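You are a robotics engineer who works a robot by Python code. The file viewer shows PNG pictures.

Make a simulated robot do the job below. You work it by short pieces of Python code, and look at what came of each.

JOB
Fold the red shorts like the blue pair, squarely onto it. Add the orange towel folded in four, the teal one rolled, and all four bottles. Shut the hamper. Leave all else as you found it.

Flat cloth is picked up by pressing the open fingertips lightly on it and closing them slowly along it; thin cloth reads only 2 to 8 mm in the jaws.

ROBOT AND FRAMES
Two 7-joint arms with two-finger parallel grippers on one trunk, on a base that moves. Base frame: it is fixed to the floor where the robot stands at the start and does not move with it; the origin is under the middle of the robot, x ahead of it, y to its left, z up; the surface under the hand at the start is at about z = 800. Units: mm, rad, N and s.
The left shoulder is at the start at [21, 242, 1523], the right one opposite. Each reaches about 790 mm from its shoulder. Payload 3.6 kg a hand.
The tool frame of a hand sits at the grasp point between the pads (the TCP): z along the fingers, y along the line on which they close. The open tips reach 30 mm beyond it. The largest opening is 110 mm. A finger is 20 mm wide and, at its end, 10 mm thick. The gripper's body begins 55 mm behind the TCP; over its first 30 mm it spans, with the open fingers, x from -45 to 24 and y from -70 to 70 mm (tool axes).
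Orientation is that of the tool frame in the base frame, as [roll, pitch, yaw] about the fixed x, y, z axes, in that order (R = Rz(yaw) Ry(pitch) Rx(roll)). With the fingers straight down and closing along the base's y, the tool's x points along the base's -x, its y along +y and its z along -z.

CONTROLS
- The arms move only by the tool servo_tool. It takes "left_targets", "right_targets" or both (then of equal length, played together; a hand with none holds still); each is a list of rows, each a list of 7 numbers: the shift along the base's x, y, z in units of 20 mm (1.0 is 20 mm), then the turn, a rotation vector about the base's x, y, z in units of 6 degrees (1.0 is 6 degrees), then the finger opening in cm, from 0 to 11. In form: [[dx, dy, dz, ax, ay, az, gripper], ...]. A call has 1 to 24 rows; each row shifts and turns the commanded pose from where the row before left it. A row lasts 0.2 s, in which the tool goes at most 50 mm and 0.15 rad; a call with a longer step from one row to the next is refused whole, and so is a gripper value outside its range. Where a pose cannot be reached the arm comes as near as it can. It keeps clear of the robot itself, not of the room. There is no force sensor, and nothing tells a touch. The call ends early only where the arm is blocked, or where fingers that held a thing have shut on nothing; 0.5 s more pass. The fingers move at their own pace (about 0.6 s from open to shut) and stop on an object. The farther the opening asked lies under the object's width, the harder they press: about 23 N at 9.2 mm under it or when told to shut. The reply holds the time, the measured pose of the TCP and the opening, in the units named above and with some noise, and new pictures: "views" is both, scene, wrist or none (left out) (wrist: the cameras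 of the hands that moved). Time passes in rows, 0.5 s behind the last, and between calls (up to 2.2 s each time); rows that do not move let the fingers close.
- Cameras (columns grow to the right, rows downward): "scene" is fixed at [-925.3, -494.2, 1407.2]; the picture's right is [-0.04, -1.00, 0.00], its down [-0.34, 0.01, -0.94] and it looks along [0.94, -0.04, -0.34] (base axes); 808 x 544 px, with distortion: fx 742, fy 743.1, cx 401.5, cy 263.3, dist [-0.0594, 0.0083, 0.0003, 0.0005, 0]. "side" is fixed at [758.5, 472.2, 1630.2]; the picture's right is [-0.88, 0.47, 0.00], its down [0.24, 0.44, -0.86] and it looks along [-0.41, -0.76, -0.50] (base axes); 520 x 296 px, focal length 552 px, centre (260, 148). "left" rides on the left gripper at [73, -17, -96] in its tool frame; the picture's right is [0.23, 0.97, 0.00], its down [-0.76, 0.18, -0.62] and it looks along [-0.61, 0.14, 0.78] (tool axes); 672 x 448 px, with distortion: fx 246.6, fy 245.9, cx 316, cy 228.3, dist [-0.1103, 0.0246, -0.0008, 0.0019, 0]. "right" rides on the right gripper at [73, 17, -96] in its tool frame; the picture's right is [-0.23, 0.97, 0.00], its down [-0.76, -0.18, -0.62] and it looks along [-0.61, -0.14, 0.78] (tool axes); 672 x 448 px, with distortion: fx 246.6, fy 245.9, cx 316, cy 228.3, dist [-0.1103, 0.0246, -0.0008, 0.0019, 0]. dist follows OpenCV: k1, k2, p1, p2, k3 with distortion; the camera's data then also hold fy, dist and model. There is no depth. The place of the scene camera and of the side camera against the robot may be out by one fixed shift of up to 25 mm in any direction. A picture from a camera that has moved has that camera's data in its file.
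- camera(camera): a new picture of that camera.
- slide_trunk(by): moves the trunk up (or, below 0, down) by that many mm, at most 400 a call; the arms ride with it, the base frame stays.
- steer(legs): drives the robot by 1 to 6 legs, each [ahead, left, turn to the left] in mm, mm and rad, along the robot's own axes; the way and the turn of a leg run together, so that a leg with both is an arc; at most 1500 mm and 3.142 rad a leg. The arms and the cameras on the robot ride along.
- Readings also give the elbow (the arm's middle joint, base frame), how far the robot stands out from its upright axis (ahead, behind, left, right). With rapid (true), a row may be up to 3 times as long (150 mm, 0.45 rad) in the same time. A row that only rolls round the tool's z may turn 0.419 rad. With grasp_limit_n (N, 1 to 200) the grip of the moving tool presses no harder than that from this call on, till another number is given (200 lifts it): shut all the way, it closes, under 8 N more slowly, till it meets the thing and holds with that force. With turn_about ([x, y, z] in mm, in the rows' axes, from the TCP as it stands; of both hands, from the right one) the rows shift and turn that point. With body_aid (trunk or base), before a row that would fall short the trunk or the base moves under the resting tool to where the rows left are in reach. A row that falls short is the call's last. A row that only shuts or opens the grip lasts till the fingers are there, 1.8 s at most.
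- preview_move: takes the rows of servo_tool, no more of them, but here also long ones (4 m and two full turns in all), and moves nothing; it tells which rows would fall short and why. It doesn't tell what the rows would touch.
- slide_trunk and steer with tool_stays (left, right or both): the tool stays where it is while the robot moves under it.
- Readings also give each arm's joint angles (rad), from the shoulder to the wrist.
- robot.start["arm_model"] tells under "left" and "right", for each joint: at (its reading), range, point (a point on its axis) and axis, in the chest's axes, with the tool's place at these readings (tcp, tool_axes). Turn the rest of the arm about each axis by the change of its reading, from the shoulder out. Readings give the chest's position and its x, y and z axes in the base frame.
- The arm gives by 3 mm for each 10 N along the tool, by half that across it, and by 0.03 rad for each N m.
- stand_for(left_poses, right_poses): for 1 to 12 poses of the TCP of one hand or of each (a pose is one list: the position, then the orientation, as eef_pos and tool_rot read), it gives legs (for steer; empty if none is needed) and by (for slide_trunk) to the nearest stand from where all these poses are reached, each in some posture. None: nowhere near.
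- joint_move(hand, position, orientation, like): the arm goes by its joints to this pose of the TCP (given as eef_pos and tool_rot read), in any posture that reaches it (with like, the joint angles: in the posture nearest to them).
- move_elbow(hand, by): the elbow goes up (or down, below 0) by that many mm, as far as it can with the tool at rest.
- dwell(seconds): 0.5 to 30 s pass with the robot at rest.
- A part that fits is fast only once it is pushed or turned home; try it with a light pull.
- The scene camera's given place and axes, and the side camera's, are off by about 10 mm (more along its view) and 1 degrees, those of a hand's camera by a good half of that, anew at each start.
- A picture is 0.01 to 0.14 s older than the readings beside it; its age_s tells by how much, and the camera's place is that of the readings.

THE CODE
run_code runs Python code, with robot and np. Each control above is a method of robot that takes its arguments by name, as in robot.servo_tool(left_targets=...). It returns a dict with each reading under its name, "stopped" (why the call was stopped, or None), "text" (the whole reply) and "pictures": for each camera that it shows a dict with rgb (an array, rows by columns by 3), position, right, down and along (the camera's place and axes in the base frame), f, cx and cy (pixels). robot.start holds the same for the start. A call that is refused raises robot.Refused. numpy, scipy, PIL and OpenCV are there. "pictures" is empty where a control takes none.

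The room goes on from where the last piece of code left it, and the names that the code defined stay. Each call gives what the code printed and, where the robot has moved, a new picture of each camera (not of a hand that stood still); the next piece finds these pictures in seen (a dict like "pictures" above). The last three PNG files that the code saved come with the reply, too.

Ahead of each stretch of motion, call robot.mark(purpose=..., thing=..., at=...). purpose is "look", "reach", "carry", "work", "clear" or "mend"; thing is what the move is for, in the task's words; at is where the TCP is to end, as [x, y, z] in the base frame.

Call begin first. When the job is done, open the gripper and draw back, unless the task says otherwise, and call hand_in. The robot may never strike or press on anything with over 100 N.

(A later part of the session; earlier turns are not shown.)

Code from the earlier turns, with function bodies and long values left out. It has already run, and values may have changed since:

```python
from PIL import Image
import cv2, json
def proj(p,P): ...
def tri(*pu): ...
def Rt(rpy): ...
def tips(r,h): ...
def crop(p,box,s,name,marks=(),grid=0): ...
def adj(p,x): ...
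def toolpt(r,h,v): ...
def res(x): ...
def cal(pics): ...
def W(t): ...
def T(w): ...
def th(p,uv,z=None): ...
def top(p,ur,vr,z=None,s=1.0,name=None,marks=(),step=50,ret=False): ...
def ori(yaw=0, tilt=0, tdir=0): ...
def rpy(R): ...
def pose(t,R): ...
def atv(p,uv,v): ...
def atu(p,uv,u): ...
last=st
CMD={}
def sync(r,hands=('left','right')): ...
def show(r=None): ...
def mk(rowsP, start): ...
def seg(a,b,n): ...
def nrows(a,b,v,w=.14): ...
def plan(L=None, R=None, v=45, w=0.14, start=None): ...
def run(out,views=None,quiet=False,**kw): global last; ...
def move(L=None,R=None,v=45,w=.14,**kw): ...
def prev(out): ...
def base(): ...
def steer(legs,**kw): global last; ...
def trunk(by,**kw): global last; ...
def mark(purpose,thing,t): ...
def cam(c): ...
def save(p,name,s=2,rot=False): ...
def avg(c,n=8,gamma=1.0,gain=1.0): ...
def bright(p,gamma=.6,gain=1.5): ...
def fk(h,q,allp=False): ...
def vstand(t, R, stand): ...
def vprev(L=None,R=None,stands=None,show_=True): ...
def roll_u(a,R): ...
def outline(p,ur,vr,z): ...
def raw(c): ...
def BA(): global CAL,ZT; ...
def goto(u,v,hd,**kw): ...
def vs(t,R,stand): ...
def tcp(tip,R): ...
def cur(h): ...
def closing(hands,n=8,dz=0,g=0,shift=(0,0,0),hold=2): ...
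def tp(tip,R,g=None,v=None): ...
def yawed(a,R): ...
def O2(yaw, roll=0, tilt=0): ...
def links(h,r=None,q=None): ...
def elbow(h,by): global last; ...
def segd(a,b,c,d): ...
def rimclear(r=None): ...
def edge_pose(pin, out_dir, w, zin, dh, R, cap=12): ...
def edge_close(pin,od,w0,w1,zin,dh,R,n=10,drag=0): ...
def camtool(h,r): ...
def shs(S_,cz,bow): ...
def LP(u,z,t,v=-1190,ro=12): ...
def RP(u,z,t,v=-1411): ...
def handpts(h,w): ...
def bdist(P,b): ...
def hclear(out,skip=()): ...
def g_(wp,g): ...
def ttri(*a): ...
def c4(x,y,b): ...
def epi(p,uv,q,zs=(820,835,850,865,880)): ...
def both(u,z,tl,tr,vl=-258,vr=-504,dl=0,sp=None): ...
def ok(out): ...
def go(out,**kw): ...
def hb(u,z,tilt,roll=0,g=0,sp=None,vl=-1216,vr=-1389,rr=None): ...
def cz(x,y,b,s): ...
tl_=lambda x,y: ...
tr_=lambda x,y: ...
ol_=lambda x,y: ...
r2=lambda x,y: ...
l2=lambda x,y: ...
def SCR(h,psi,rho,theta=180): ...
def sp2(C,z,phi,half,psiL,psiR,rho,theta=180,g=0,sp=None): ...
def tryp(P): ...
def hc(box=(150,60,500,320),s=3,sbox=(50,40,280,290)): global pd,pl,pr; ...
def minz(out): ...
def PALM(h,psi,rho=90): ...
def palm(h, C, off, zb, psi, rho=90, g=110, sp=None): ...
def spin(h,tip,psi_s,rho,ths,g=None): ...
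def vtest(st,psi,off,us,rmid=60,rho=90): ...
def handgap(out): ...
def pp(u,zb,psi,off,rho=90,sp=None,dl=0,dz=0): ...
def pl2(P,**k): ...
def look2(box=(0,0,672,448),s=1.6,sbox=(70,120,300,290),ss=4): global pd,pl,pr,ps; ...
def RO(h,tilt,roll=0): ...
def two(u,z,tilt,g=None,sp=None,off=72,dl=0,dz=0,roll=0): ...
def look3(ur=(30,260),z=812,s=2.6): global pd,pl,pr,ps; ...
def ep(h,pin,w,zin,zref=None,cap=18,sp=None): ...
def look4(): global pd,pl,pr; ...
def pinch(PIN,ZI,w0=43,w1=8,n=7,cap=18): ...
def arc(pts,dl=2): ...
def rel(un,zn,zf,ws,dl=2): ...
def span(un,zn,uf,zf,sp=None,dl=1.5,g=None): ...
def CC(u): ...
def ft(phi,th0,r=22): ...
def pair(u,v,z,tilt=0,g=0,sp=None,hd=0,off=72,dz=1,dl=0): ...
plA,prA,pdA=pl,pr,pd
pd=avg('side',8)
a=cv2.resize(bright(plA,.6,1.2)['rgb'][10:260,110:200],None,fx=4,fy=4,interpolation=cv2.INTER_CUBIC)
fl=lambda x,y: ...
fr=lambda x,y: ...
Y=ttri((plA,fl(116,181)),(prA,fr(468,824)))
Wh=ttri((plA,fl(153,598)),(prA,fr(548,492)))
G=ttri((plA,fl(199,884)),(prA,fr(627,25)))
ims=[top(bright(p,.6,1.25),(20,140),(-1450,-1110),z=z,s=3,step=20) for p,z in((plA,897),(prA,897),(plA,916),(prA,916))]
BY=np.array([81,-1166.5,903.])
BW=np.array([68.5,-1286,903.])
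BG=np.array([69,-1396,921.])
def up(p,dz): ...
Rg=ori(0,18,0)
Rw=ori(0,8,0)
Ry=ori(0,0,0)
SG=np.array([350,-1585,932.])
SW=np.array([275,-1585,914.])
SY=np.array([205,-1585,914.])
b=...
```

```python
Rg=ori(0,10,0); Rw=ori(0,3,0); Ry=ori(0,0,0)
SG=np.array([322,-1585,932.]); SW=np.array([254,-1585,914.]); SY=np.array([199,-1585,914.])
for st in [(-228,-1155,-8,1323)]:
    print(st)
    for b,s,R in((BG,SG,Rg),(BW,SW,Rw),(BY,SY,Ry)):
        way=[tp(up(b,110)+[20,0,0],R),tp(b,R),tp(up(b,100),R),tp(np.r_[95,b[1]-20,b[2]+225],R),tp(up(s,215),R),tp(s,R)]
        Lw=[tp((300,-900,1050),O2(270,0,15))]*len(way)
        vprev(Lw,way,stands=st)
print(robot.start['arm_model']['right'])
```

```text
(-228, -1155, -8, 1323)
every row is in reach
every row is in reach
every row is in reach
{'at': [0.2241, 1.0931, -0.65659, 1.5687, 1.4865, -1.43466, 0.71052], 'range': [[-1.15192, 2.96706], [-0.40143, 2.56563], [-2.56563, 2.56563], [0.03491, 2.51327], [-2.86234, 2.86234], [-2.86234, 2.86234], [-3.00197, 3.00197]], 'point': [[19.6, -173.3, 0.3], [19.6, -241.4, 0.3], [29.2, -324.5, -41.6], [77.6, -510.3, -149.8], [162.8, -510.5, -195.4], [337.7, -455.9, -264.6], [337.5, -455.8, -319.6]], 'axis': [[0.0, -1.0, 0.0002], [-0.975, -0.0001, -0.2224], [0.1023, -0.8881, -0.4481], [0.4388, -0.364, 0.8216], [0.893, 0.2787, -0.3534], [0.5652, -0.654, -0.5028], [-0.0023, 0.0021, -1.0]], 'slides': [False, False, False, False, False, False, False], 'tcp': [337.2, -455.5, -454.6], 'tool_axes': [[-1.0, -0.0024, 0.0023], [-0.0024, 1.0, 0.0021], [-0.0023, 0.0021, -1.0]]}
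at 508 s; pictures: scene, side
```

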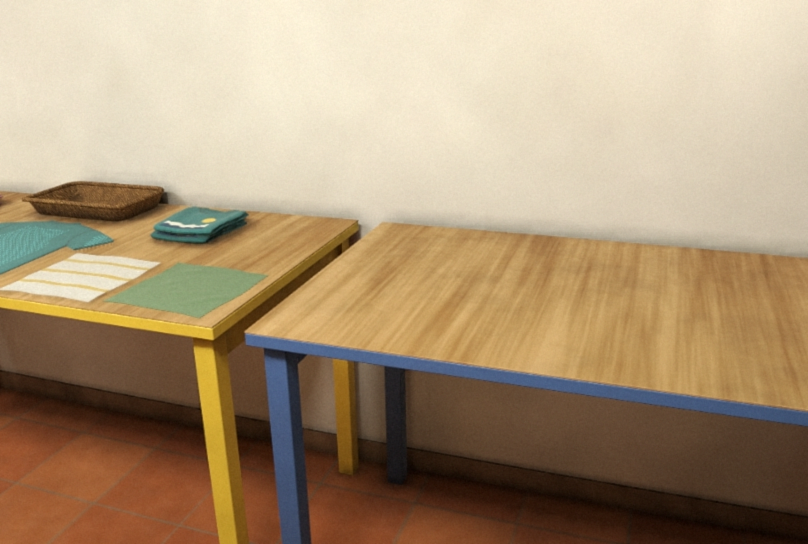

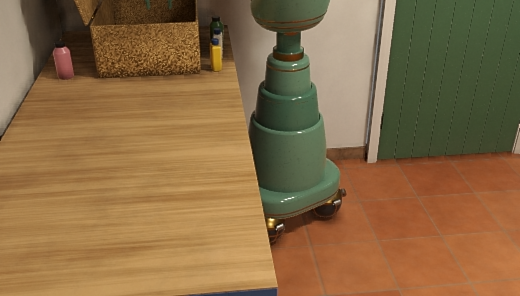

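```python
mark('reach','green bottle',tcp(BG,Rg))
r=goto(-224,-1125,-4)
RP=ori(-70,32,-70)
out=plan(L=[tp((320,-1040,1040),ori(-80,15,-70),80),tp((370,-950,1040),RP,88)],
         R=[tp((190,-1335,1035),ori(45,5,0),65),tp((110,-1385,1020),ori(0,10,0),60)],v=40,w=.145)
hclear(out); print(len(out['left']),min(handgap(out)))
r=go(out,grasp_limit_n=25)
pl=avg('left',3); pr=avg('right',3)
Image.fromarray(np.vstack([bright(pl,.7,1.1)['rgb'],bright(pr,.6,1.2)['rgb']])).save('h.png')
```

```text
left T [  267.  -1135.4  1045.4] err [0. 0. 0.] z [ 0. -0. -1.] y [ 1.   -0.02  0.  ] grip 69.7 elb [ 132. -878. 1240.] q [ 1.35  0.18 -1.43  1.32  1.9  -1.92  0.22]
right T [  264.2 -1279.1  1044. ] err [0. 0. 0.] z [ 0.  0. -1.] y [-1.    0.02 -0.  ] grip 69.5 elb [   72. -1498.  1246.] q [ 1.35  0.46 -1.44  1.49  1.93 -1.88  0.  ]
base [ -228.2  -1121.15] -3.8 chest [ -205.98 -1125.59  1323.3 ] t 510.0 stopped None
left {'left': (25, 0)}
right {'front': (31, 10)}
12 82
left T [ 364.2 -934.  1065.7] err [-0.4  1.   0.3] z [ 0.18 -0.5  -0.85] y [ 0.94  0.34 -0.  ] grip 88.7 elb [  68. -714. 1212.] q [ 1.11  0.71 -1.    1.31  1.94 -1.46 -0.31]
right T [  104.2 -1384.7  1050. ] err [-0.6  0.3  0.5] z [ 0.17  0.   -0.99] y [-0.  1.  0.] grip 60.6 elb [  -58. -1642.  1276.] q [ 1.35  1.1  -1.6   2.35  1.64 -1.68  1.73]
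base [ -228.24 -1121.05] -3.8 chest [ -206.05 -1124.87  1323.1 ] t 513.1 stopped None
at 513 s; pictures: scene, right, left, side, h.png
```

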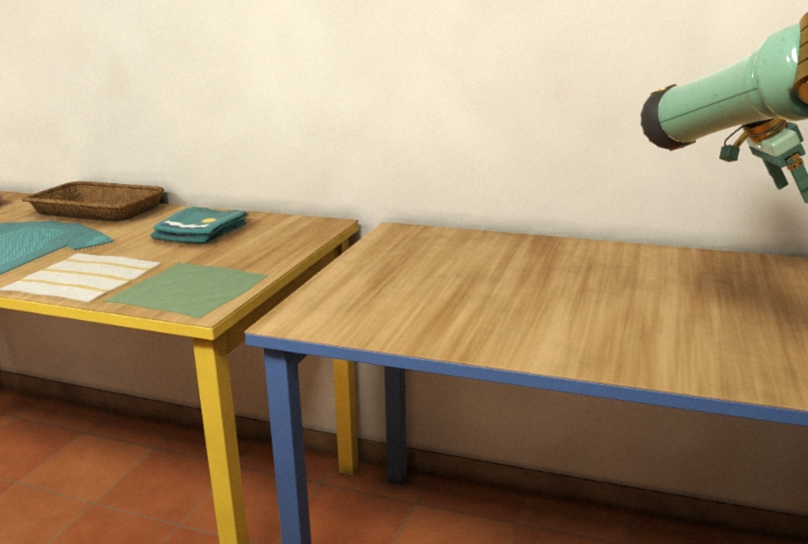

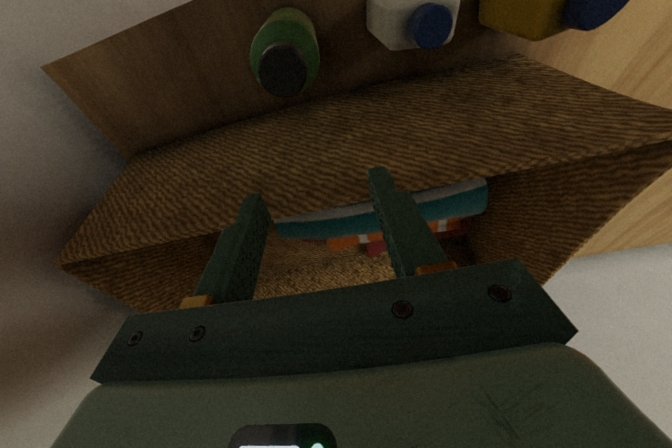

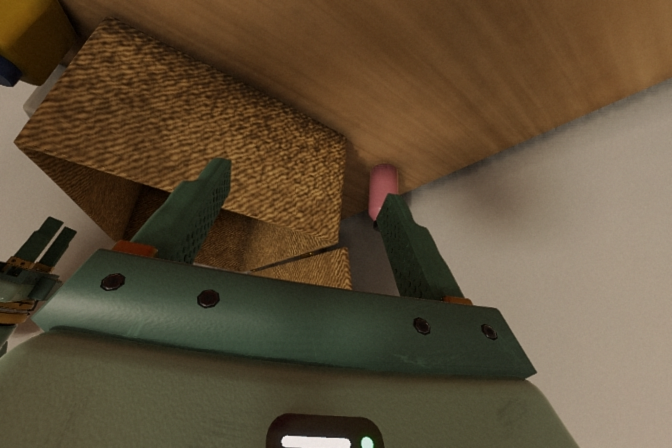

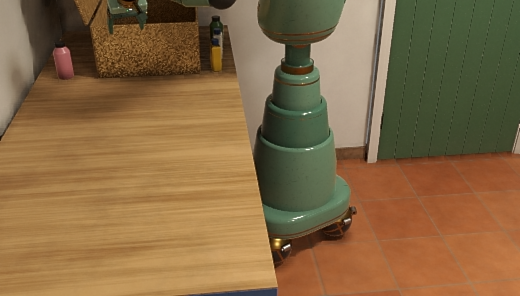

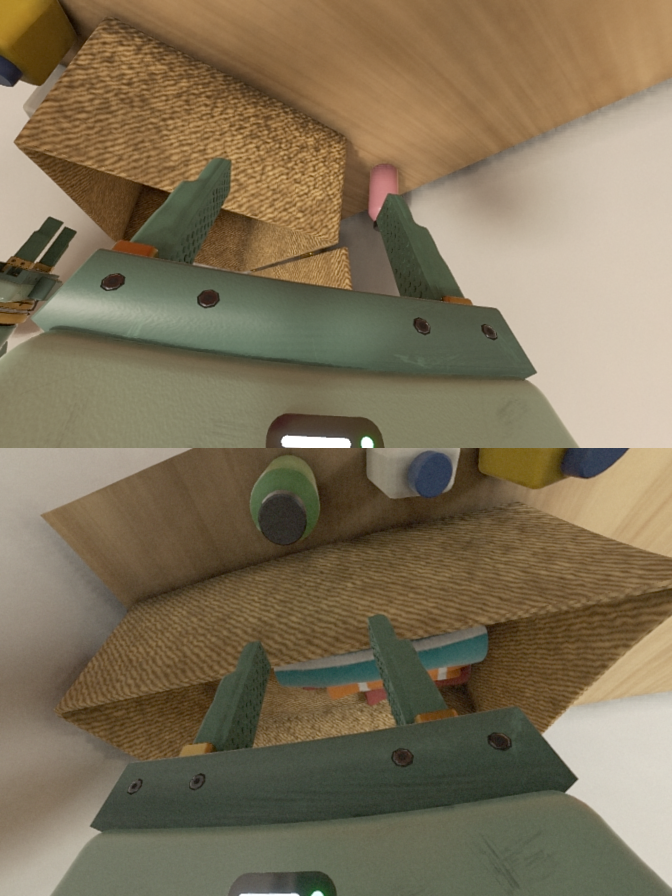

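```python
plD,prD=pl,pr
a=top(bright(pr,.55,1.3),(10,160),(-1450,-1130),z=933,s=3,step=20); b=top(bright(pr,.55,1.3),(10,160),(-1450,-1130),z=917,s=3,step=20)
Image.fromarray(np.vstack([a,b])).save('h.png')
top(bright(pr,.55,1.3),(80,300),(-1740,-1080),z=993,s=1.8,name='d.png')
print(th(pr,[(282,69)],933),th(pr,[(433,26)],917),th(pr,[(42,66)]),th(pr,[(131,159),(523,55)]))
print(ttri((pr,(282,69)),(plA,fl(199,884))),ttri((pr,(433,26)),(plA,fl(153,598))))
```

```text
[[   62.31 -1393.51   933.  ]] [[   63.49 -1282.59   917.  ]] [[    5.73 -1690.79   796.94]] [[  144.31 -1683.23   796.94]
 [  142.35 -1119.42   796.94]]
(array([   66.1, -1397. ,   927.9]), [3.7, 3.7]) (array([   66.1, -1284.9,   916.3]), [3.5, 3.5])
at 513 s; pictures: h.png, d.png
```

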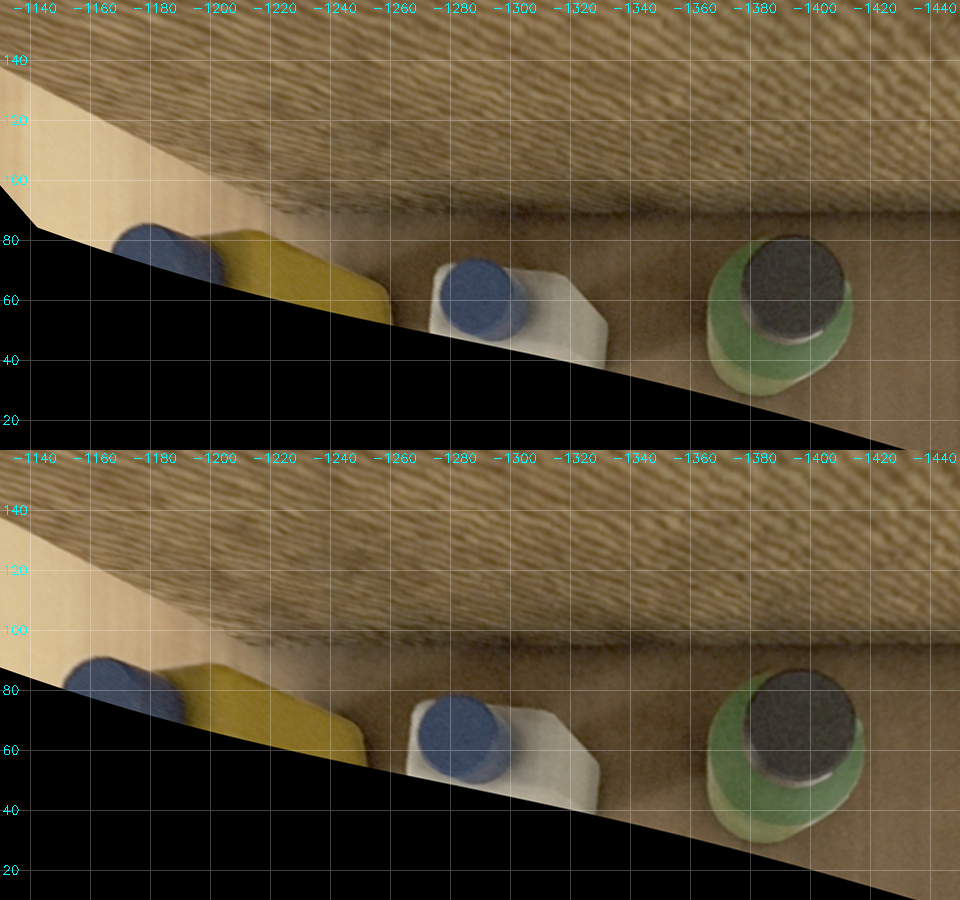

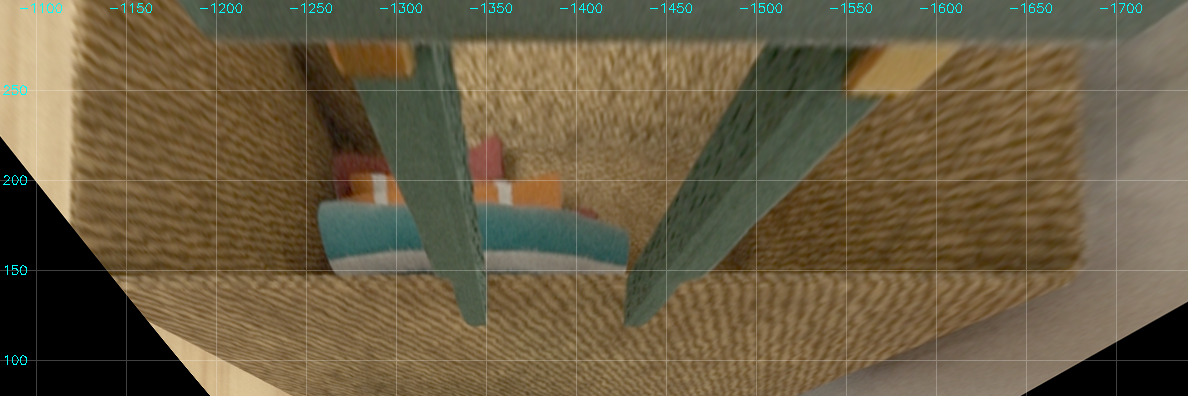

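```python
BG=np.array([66.5,-1395,922.]); BW=np.array([66,-1284,903.]); BY=np.array([79,-1165,903.])
mark('reach','green bottle',tcp(BG,Rg))
out=plan(R=[tp((72,-1394,965),Rg,58,35),tp(BG,Rg,54,18)]); hclear(out)
r=go(out,grasp_limit_n=25)
pr=avg('right',3); pd=avg('side',4)
crop(bright(pr,.55,1.3),(200,100,440,320),4,'h.png',grid=20,marks=proj(pr,W(np.array([[66,-1395,933],[66,-1395,918]]))))
crop(bright(pd,.8,1.1),(195,0,240,80),10,'d.png',grid=5)
```

```text
right {'front': (40, 0)}
left T [ 364.1 -934.2 1065.7] err [-0.4  0.8  0.3] z [ 0.18 -0.5  -0.85] y [ 0.94  0.34 -0.  ] grip 88.7 elb [  68. -714. 1212.] q [ 1.11  0.71 -1.    1.31  1.93 -1.46 -0.31]
right T [   60.7 -1394.6   951.4] err [-0.6  0.4 -0.1] z [ 0.17  0.   -0.99] y [-0.  1.  0.] grip 53.6 elb [  -85. -1644.  1234.] q [ 1.07  1.12 -1.7   2.31  1.2  -1.47  1.71]
base [ -228.24 -1121.05] -3.8 chest [ -205.95 -1124.83  1323.1 ] t 514.5 stopped None
at 514 s; pictures: scene, right, side, h.png, d.png
```

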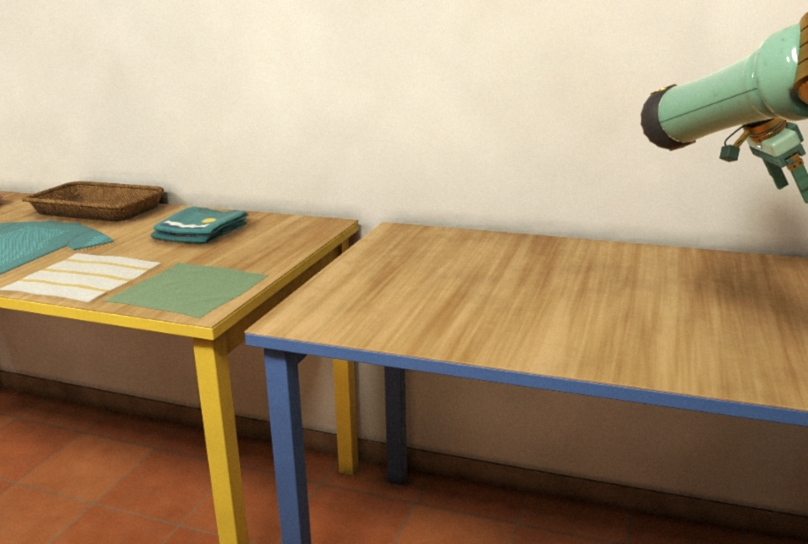

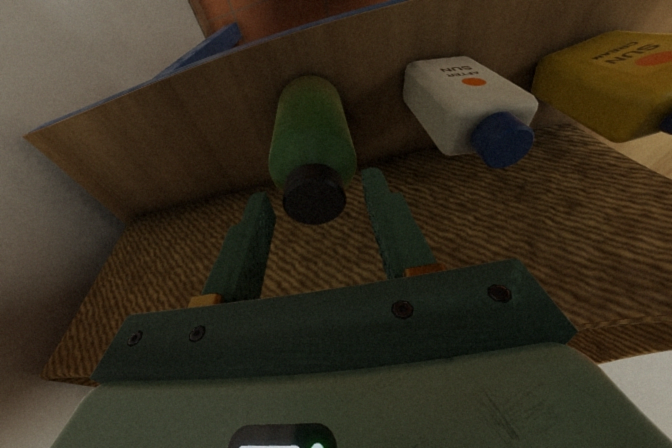

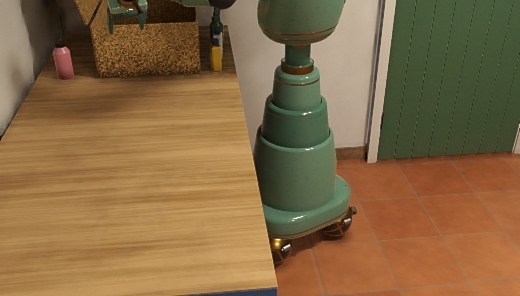

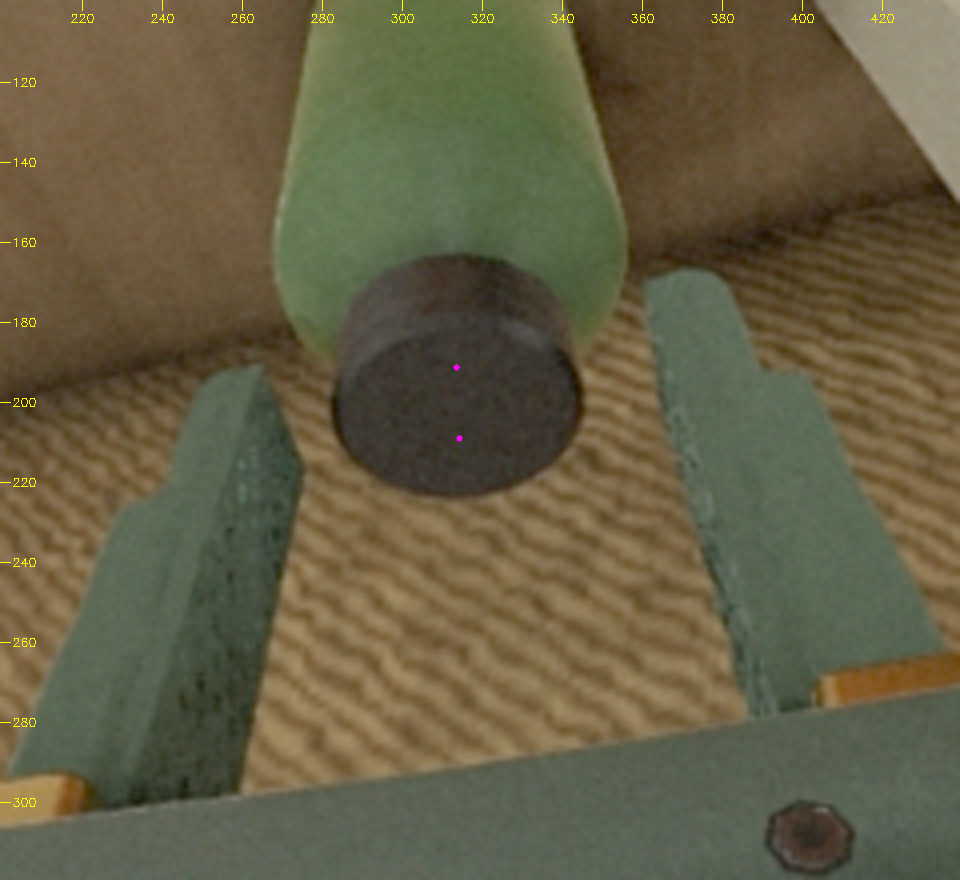

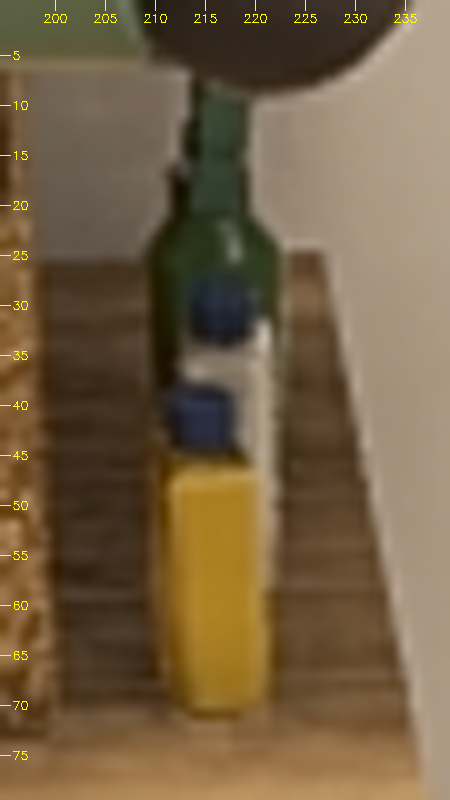

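```python
prE=pr
print('green top',ttri((prD,(282.3,70.5)),(pr,(314,201.5))))
print('white top',ttri((prD,(433,25)),(pr,(505,146))))
print('white bottom corners',th(pr,[(405,66),(466,57)]))
print('green base front',th(pr,[(309,75)]))
print('tips',[atu(pr,[p],u) for p,u in(((264,191),57),((361,169),57))])
crop(bright(pr,.55,1.3),(390,10,672,190),4,'h.png',grid=20)
crop(bright(prD,.55,1.3),(230,0,480,110),4,'d.png',grid=20)
```

```text
green top (array([   64.3, -1394.5,   928.7]), [0.2, 0.2])
white top (array([   64.3, -1282.2,   913.2]), [1.3, 1.3])
white bottom corners [[   49.45 -1306.7    796.94]
 [   52.85 -1254.1    796.94]]
green base front [[   37.62 -1388.3    796.94]]
tips [array([[   57.  , -1422.29,   919.15]]), array([[   57.  , -1366.19,   918.53]])]
at 514 s; pictures: h.png, d.png
```

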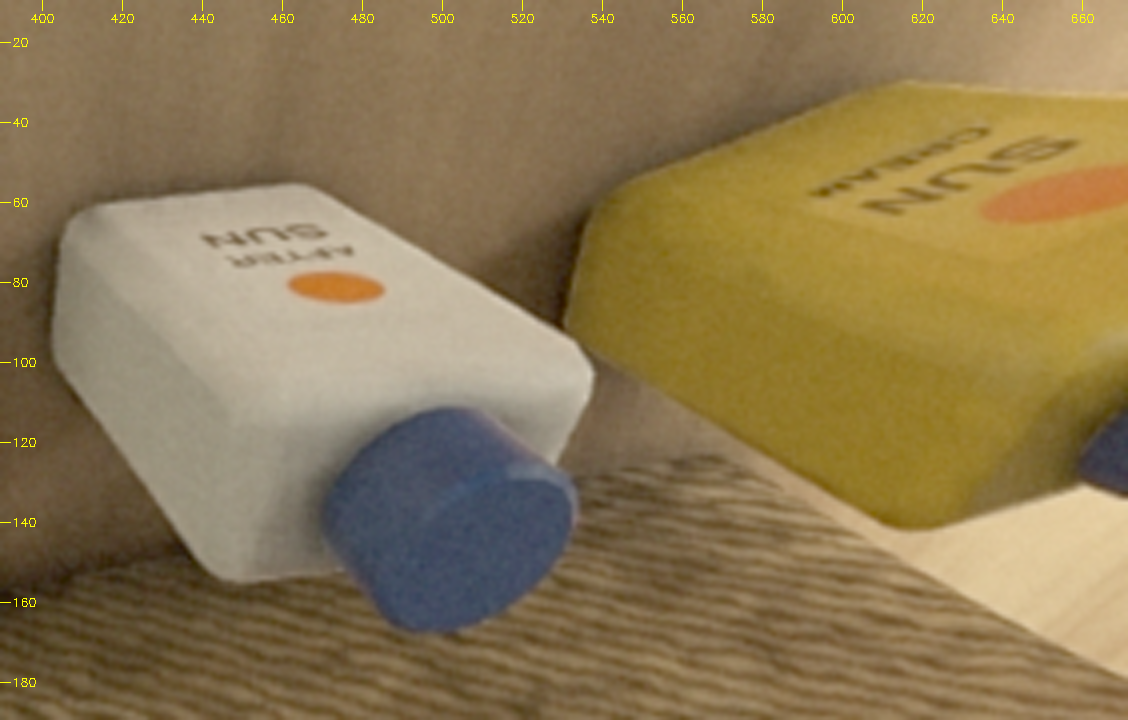

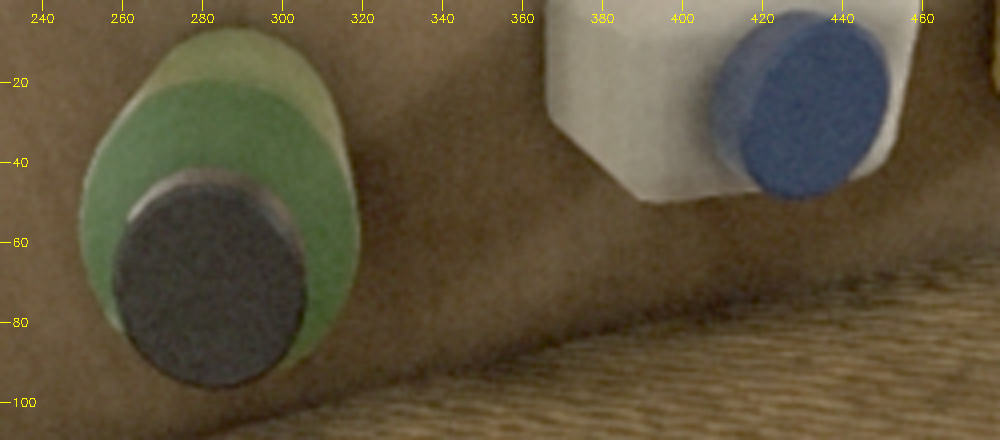

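```python
BG=np.array([65.5,-1394.5,917.5])
mark('reach','green bottle',tcp(BG,Rg))
r=go(plan(R=[tp(BG,Rg,46),tp(BG,Rg,0)]),grasp_limit_n=25,quiet=True)
r=go(plan(R=[tp(BG,Rg,0)]),grasp_limit_n=25)
assert 28<last['right_grip_width']<38
mark('carry','green bottle',tcp(SG,Rg))
r=go(plan(R=[tp(up(BG,15),Rg,0,10),tp(BG+[8,0,70],Rg,0,28)]),grasp_limit_n=25)
pr=avg('right',3); pd=avg('side',4)
crop(bright(pr,.55,1.3),(200,40,440,320),3,'h.png',grid=20)
crop(bright(pd,.8,1.1),(195,0,240,80),10,'d.png',grid=5)
```

```text
left T [ 363.7 -934.2 1065.7] err [-0.9  0.9  0.3] z [ 0.18 -0.5  -0.85] y [ 0.94  0.34 -0.  ] grip 88.7 elb [  68. -714. 1212.] q [ 1.11  0.71 -1.    1.31  1.93 -1.46 -0.31]
right T [   59.7 -1394.5   949.2] err [-0.6  0.   2.2] z [ 0.17  0.   -0.98] y [-0.  1.  0.] grip 35.5 elb [  -85. -1644.  1233.] q [ 1.06  1.12 -1.7   2.31  1.19 -1.47  1.71]
base [ -228.24 -1121.05] -3.8 chest [ -206.49 -1124.82  1323.2 ] t 515.5 stopped None
left T [ 364.2 -934.2 1065.6] err [-0.3  0.9  0.2] z [ 0.18 -0.5  -0.85] y [ 0.94  0.34 -0.  ] grip 88.7 elb [  68. -714. 1212.] q [ 1.11  0.71 -1.    1.31  1.93 -1.46 -0.31]
right T [   67.7 -1394.1  1017.8] err [-0.6  0.4  0.8] z [ 0.17  0.   -0.98] y [-0.  1.  0.] grip 35.5 elb [  -85. -1652.  1262.] q [ 1.21  1.17 -1.62  2.43  1.46 -1.62  1.74]
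base [ -228.24 -1121.05] -3.8 chest [ -205.88 -1125.02  1323.1 ] t 516.8 stopped None
at 517 s; pictures: scene, right, side, h.png, d.png
```

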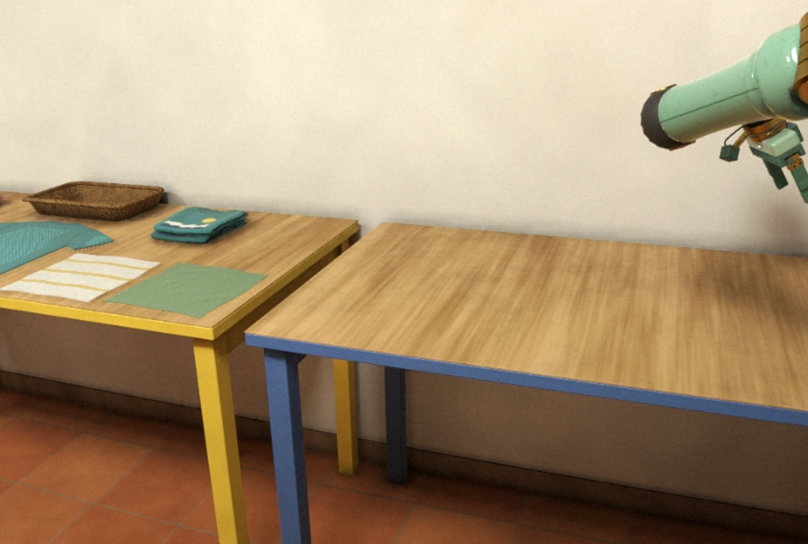

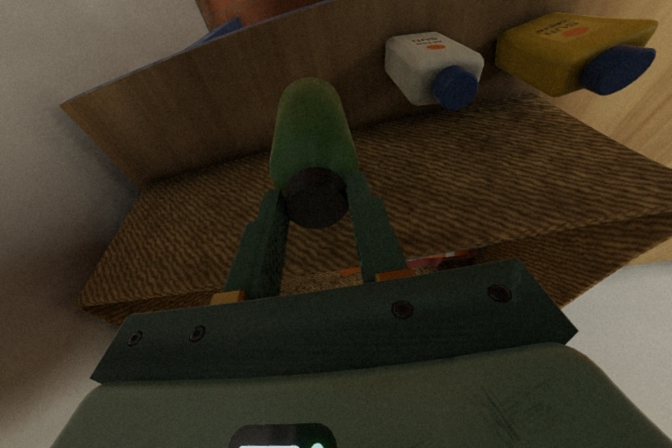

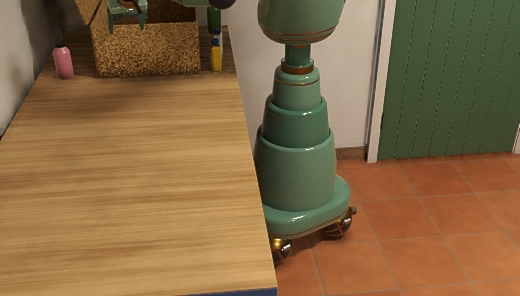

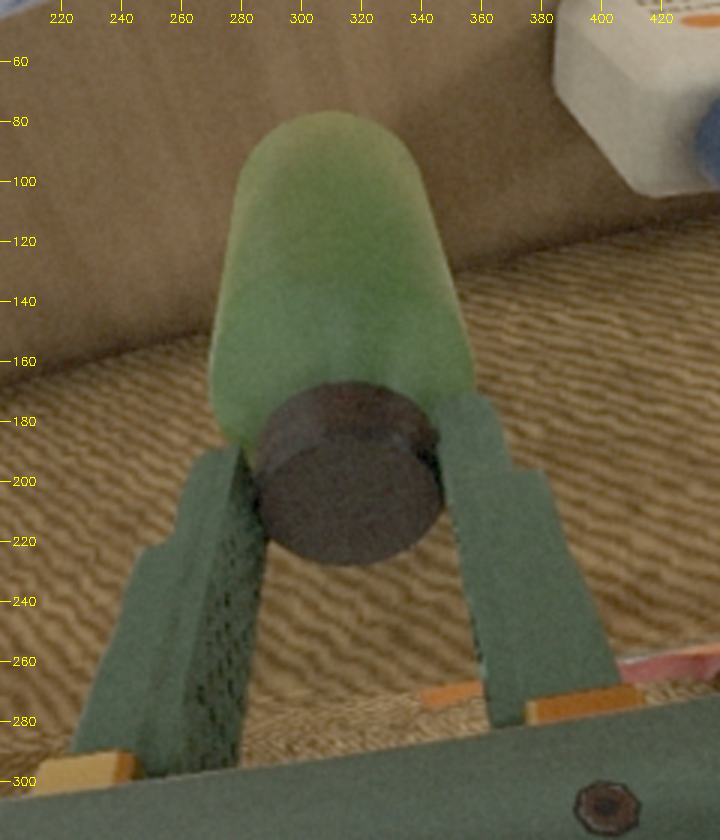

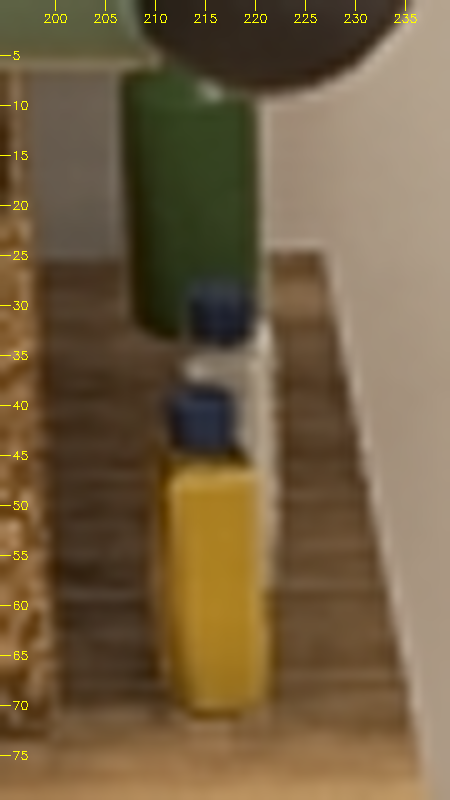

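```python
SG=np.array([322,-1587,930.5])
mark('carry','green bottle',tcp(SG,Rg))
out=plan(R=[tp((84,-1393,1070),ori(0,6,0),0,35),tp((95,-1395,1138),ori(0,6,0),0,35),tp((150,-1412,1155),ori(0,8,0),0,35),tp((255,-1500,1140),Rg,0,42),tp((312,-1572,1080),Rg,0,42),tp(up(SG,75),Rg,0,38),tp(up(SG,18),Rg,0,28)])
hclear(out); print(len(out['right']))
r=go(out,grasp_limit_n=25); rimclear()
pr=avg('right',3)
Image.fromarray(bright(pr,.45,2.0)['rgb']).save('h.png')
top(bright(pr,.45,2.0),(120,540),(-1700,-1400),z=808,s=2,name='d.png')
```

```text
right {'front': (59, 0), 'right': (38, 19)}
20
left T [ 364.3 -934.5 1065.6] err [-0.2  0.6  0.2] z [ 0.18 -0.5  -0.85] y [ 0.94  0.34 -0.  ] grip 88.7 elb [  68. -714. 1212.] q [ 1.11  0.71 -1.    1.31  1.93 -1.46 -0.31]
right T [  316.4 -1586.7   977.9] err [-0.4  0.3 -0.1] z [ 0.17  0.   -0.99] y [-0.  1.  0.] grip 35.5 elb [    2. -1587.  1232.] q [ 1.2   0.81 -1.32  0.99  1.74 -1.41  0.51]
base [ -228.24 -1121.05] -3.8 chest [ -205.68 -1125.26  1323.3 ] t 521.2 stopped None
left rim dist: upper 459 fore 367 wrist 317
right rim dist: upper 276 fore 192 wrist 146
at 521 s; pictures: scene, right, side, h.png, d.png
```

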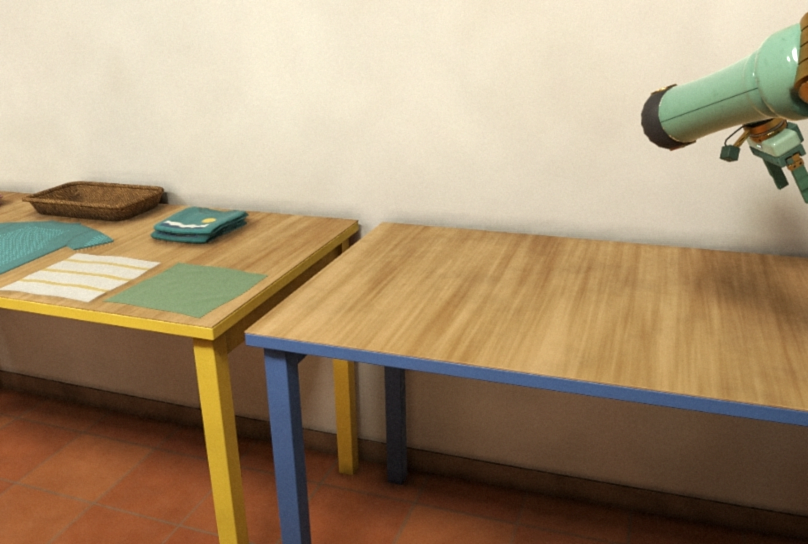

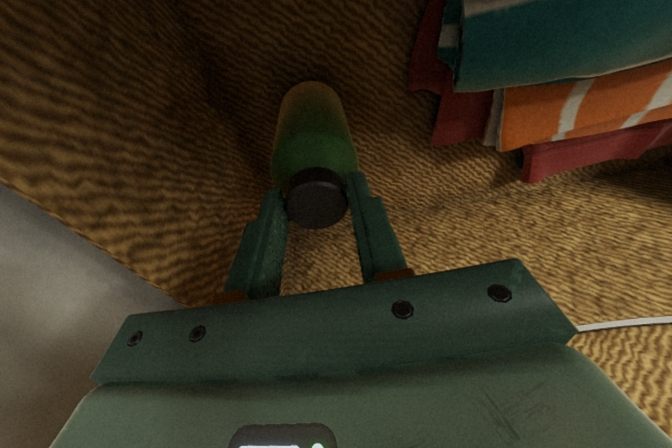

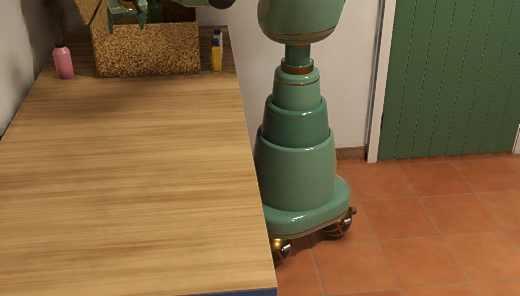

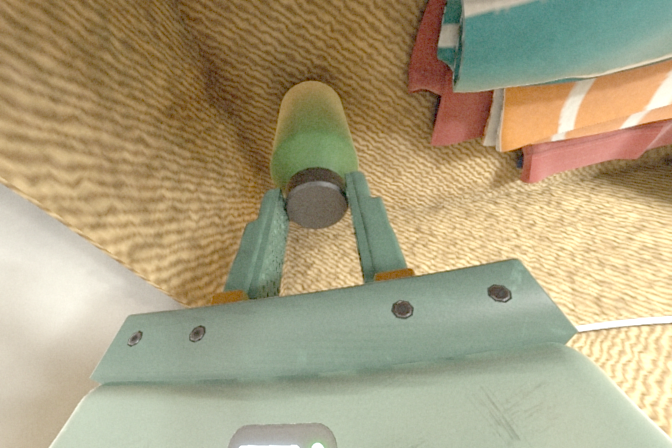

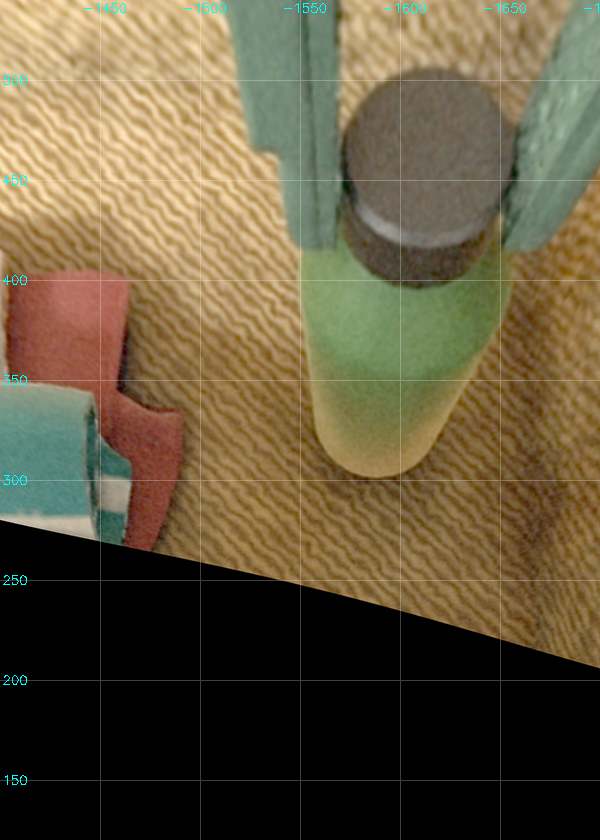

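```python
def zerr(h): return T(last[h+'_eef_pos'])[2]-T(CMD[h][0])[2]
def setdown(h,tip,R,step=2.5,n=5,thr=1.0,**kw):
    tip=np.array(tip,float)
    for i in range(n):
        go(plan(**{h[0].upper():[tp(tip,R,0,10)]}),quiet=True,**kw); e=zerr(h); print(tip[2],round(e,2),last[h+'_grip_width'])
        if e>thr: return tip
        tip=tip-[0,0,step]
    return None
Rg2=ori(0,8,0)
t=setdown('right',[322,-1587,931],Rg2,grasp_limit_n=25); print(t); show()
pr=avg('right',3)
Image.fromarray(bright(pr,.45,2.0)['rgb']).save('h.png')
```

```text
931.0 -0.81 35.5
928.5 -0.31 35.5
926.0 0.19 35.5
923.5 1.89 35.5
[  322.  -1587.    923.5]
left T [ 364.  -934.3 1065.4] err [-0.6  0.7 -0. ] z [ 0.18 -0.5  -0.85] y [ 0.94  0.34 -0.  ] grip 88.7 elb [  68. -714. 1212.] q [ 1.11  0.71 -1.    1.31  1.93 -1.46 -0.31]
right T [  318.1 -1586.8   955.1] err [0.3 0.2 1.9] z [ 0.14  0.   -0.99] y [-0.  1.  0.] grip 35.5 elb [   13. -1571.  1221.] q [ 1.18  0.74 -1.31  0.86  1.75 -1.4   0.44]
base [ -228.24 -1121.05] -3.8 chest [ -206.2  -1125.03  1323.4 ] t 524.0 stopped None
at 524 s; pictures: scene, right, side, h.png
```

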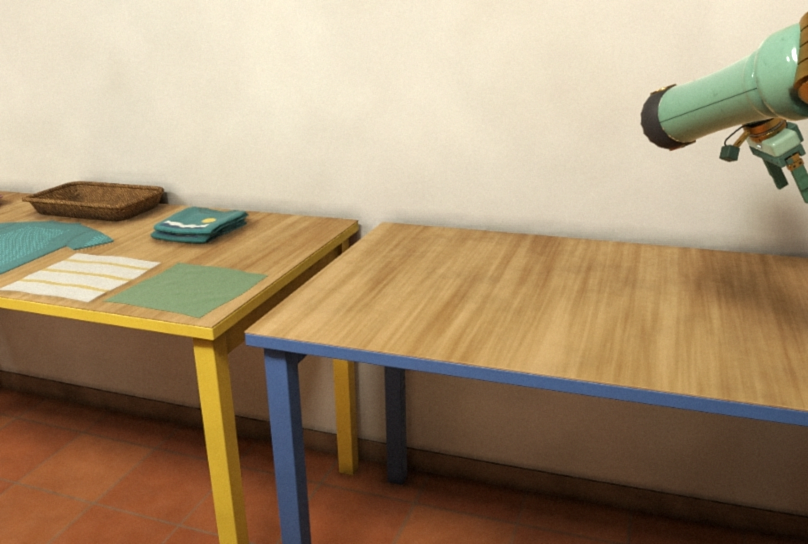

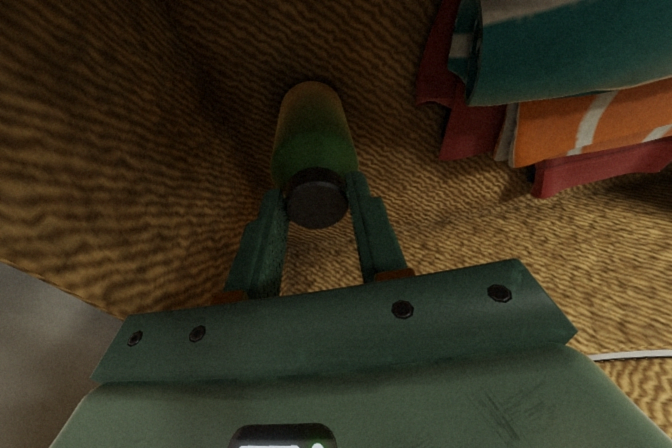

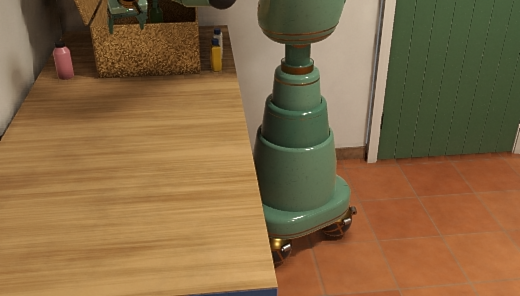

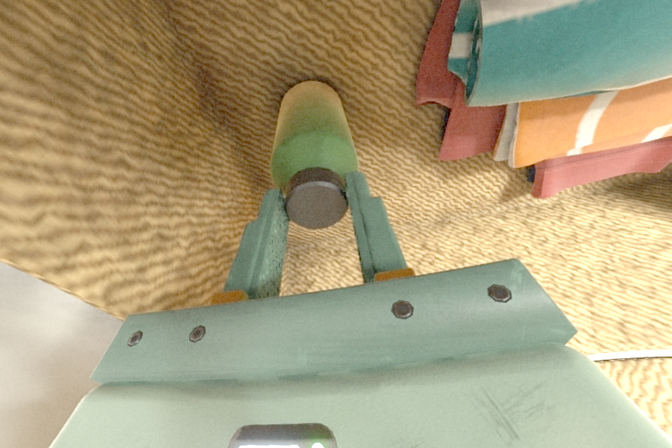

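```python
mark('clear','green bottle',(318,-1585,1040))
r=go(plan(R=[tp((322,-1587,925.5),Rg2,44),tp((322,-1587,927),Rg2,56),tp((321,-1587,950),Rg2,58,24),tp((305,-1570,1010),ori(0,6,0),58,40)]),quiet=True,views='wrist')
pG=cal(r['pictures'])['right']
BW=np.array([65,-1282.5,899.]); Rw=ori(-4,0,0)
mark('reach','white bottle',tcp(BW,Rw))
out=plan(R=[tp((230,-1480,1035),ori(0,4,0),56,46),tp((110,-1320,1035),Rw,54,46),tp((72,-1287,985),Rw,52,36),tp(up(BW,30),Rw,50,30),tp(BW,Rw,48,16)]); hclear(out)
r=go(out,grasp_limit_n=25)
pr=avg('right',3); prF=pr
crop(bright(pr,.55,1.3),(200,40,600,320),3,'h.png',grid=20,marks=proj(pr,W(np.array([[64.3,-1282.2,913],[64.3,-1282.2,895],[77,-1164,913]]))))
Image.fromarray(bright(pG,.45,2.0)['rgb']).save('d.png')
```

```text
right {'front': (30, 13)}
left T [ 363.9 -934.4 1065.2] err [-0.7  0.7 -0.2] z [ 0.18 -0.5  -0.85] y [ 0.94  0.34 -0.  ] grip 88.7 elb [  67. -715. 1212.] q [ 1.11  0.71 -1.01  1.31  1.93 -1.46 -0.31]
right T [   64.4 -1282.3   928.8] err [-0.6  0.2 -0.2] z [-0.  0. -1.] y [0.07 1.   0.  ] grip 47.5 elb [    6. -1558.  1187.] q [ 1.09  0.69 -1.72  2.11  1.47 -1.66  2.02]
base [ -228.24 -1121.05] -3.8 chest [ -206.49 -1124.82  1323.9 ] t 528.7 stopped None
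at 529 s; pictures: scene, right, side, h.png, d.png
```

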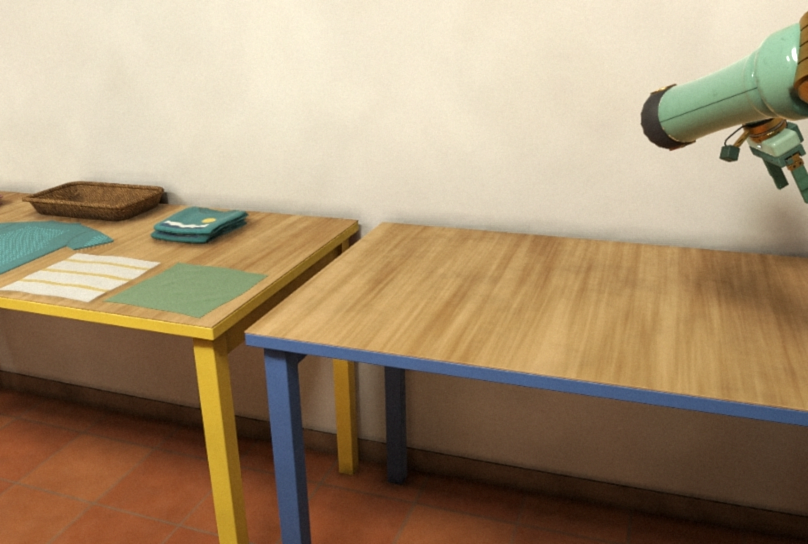

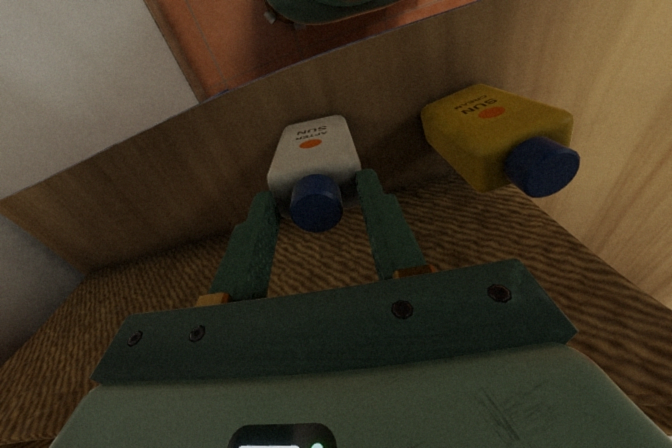

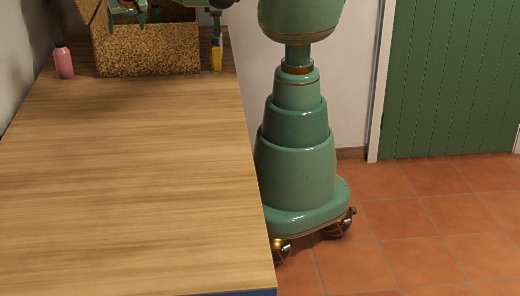

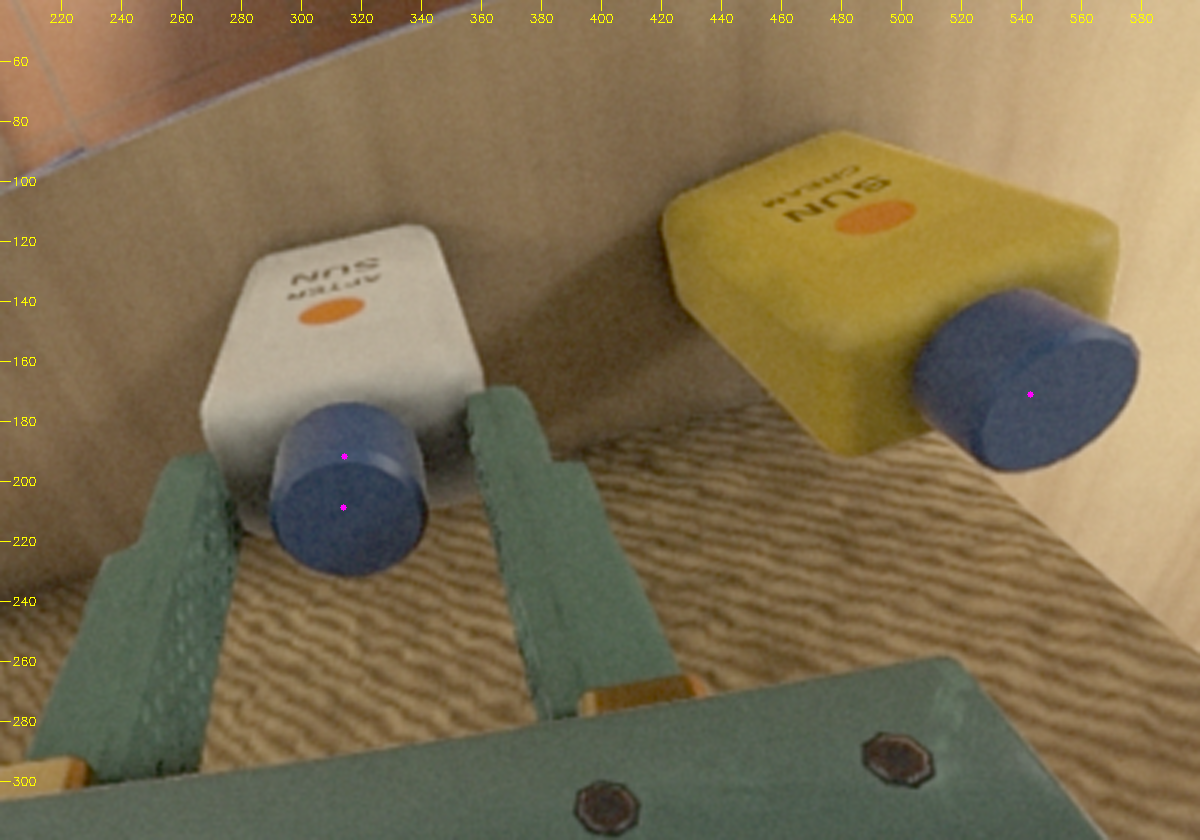

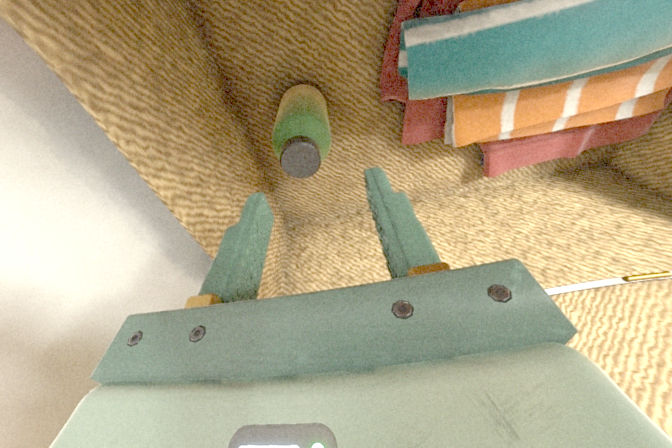

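```python
print('green now',th(pG,[(300,158)],936),'yellow',th(prF,[(552,174)],914),'white',th(prF,[(316,212)],914))
r=go(plan(R=[tp(BW+[0,.5,-.5],Rw,0),tp(BW+[0,.5,-.5],Rw,0)]),grasp_limit_n=25); print(zerr('right'))
assert 23<last['right_grip_width']<33
SW=np.array([254,-1587,905.]); R0w=ori(0,0,0)
mark('carry','white bottle',tcp(SW,R0w))
out=plan(R=[tp(up(BW,14),Rw,0,14),tp(BW+[6,0,100],Rw,0,38),tp((82,-1295,1085),Rw,0,45),tp((105,-1320,1122),Rw,0,40),tp((160,-1400,1130),Rw,0,46),tp((235,-1530,1100),R0w,0,46),tp((252,-1580,1040),R0w,0,42),tp(up(SW,60),R0w,0,40),tp(up(SW,12),R0w,0,26)])
hclear(out); print(len(out['right']))
r=go(out,grasp_limit_n=25); rimclear()
pr=avg('right',3)
Image.fromarray(bright(pr,.45,2.0)['rgb']).save('h.png')
```

```text
green now [[  318.71 -1585.61   936.  ]] yellow [[   79.55 -1159.47   914.  ]] white [[   65.91 -1281.65   914.  ]]
left T [ 363.8 -934.5 1065.2] err [-0.8  0.6 -0.2] z [ 0.18 -0.5  -0.85] y [ 0.94  0.34 -0.  ] grip 88.7 elb [  67. -715. 1212.] q [ 1.11  0.71 -1.01  1.31  1.93 -1.46 -0.31]
right T [   65.  -1281.4   929.3] err [-0.   0.6  0.8] z [-0.01 -0.   -1.  ] y [ 0.07  1.   -0.  ] grip 27.4 elb [    7. -1557.  1188.] q [ 1.09  0.69 -1.72  2.11  1.47 -1.67  2.02]
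base [ -228.24 -1121.05] -3.8 chest [ -206.45 -1124.92  1323.9 ] t 529.5 stopped None
0.8000000000000682
right {'front': (30, 1), 'right': (19, 21)}
22
left T [ 364.1 -934.8 1065.2] err [-0.4  0.3 -0.2] z [ 0.18 -0.5  -0.85] y [ 0.94  0.34 -0.  ] grip 88.7 elb [  68. -714. 1212.] q [ 1.11  0.71 -1.01  1.32  1.93 -1.46 -0.31]
right T [  253.5 -1586.5   947.1] err [-0.5  0.5  0.1] z [-0.  0. -1.] y [0. 1. 0.] grip 27.4 elb [  -22. -1604.  1224.] q [ 1.13  0.89 -1.35  1.13  1.81 -1.54  0.62]
base [ -228.24 -1121.05] -3.8 chest [ -205.62 -1125.13  1322.9 ] t 534.4 stopped None
left rim dist: upper 460 fore 367 wrist 316
right rim dist: upper 282 fore 168 wrist 124
at 534 s; pictures: scene, right, side, h.png
```

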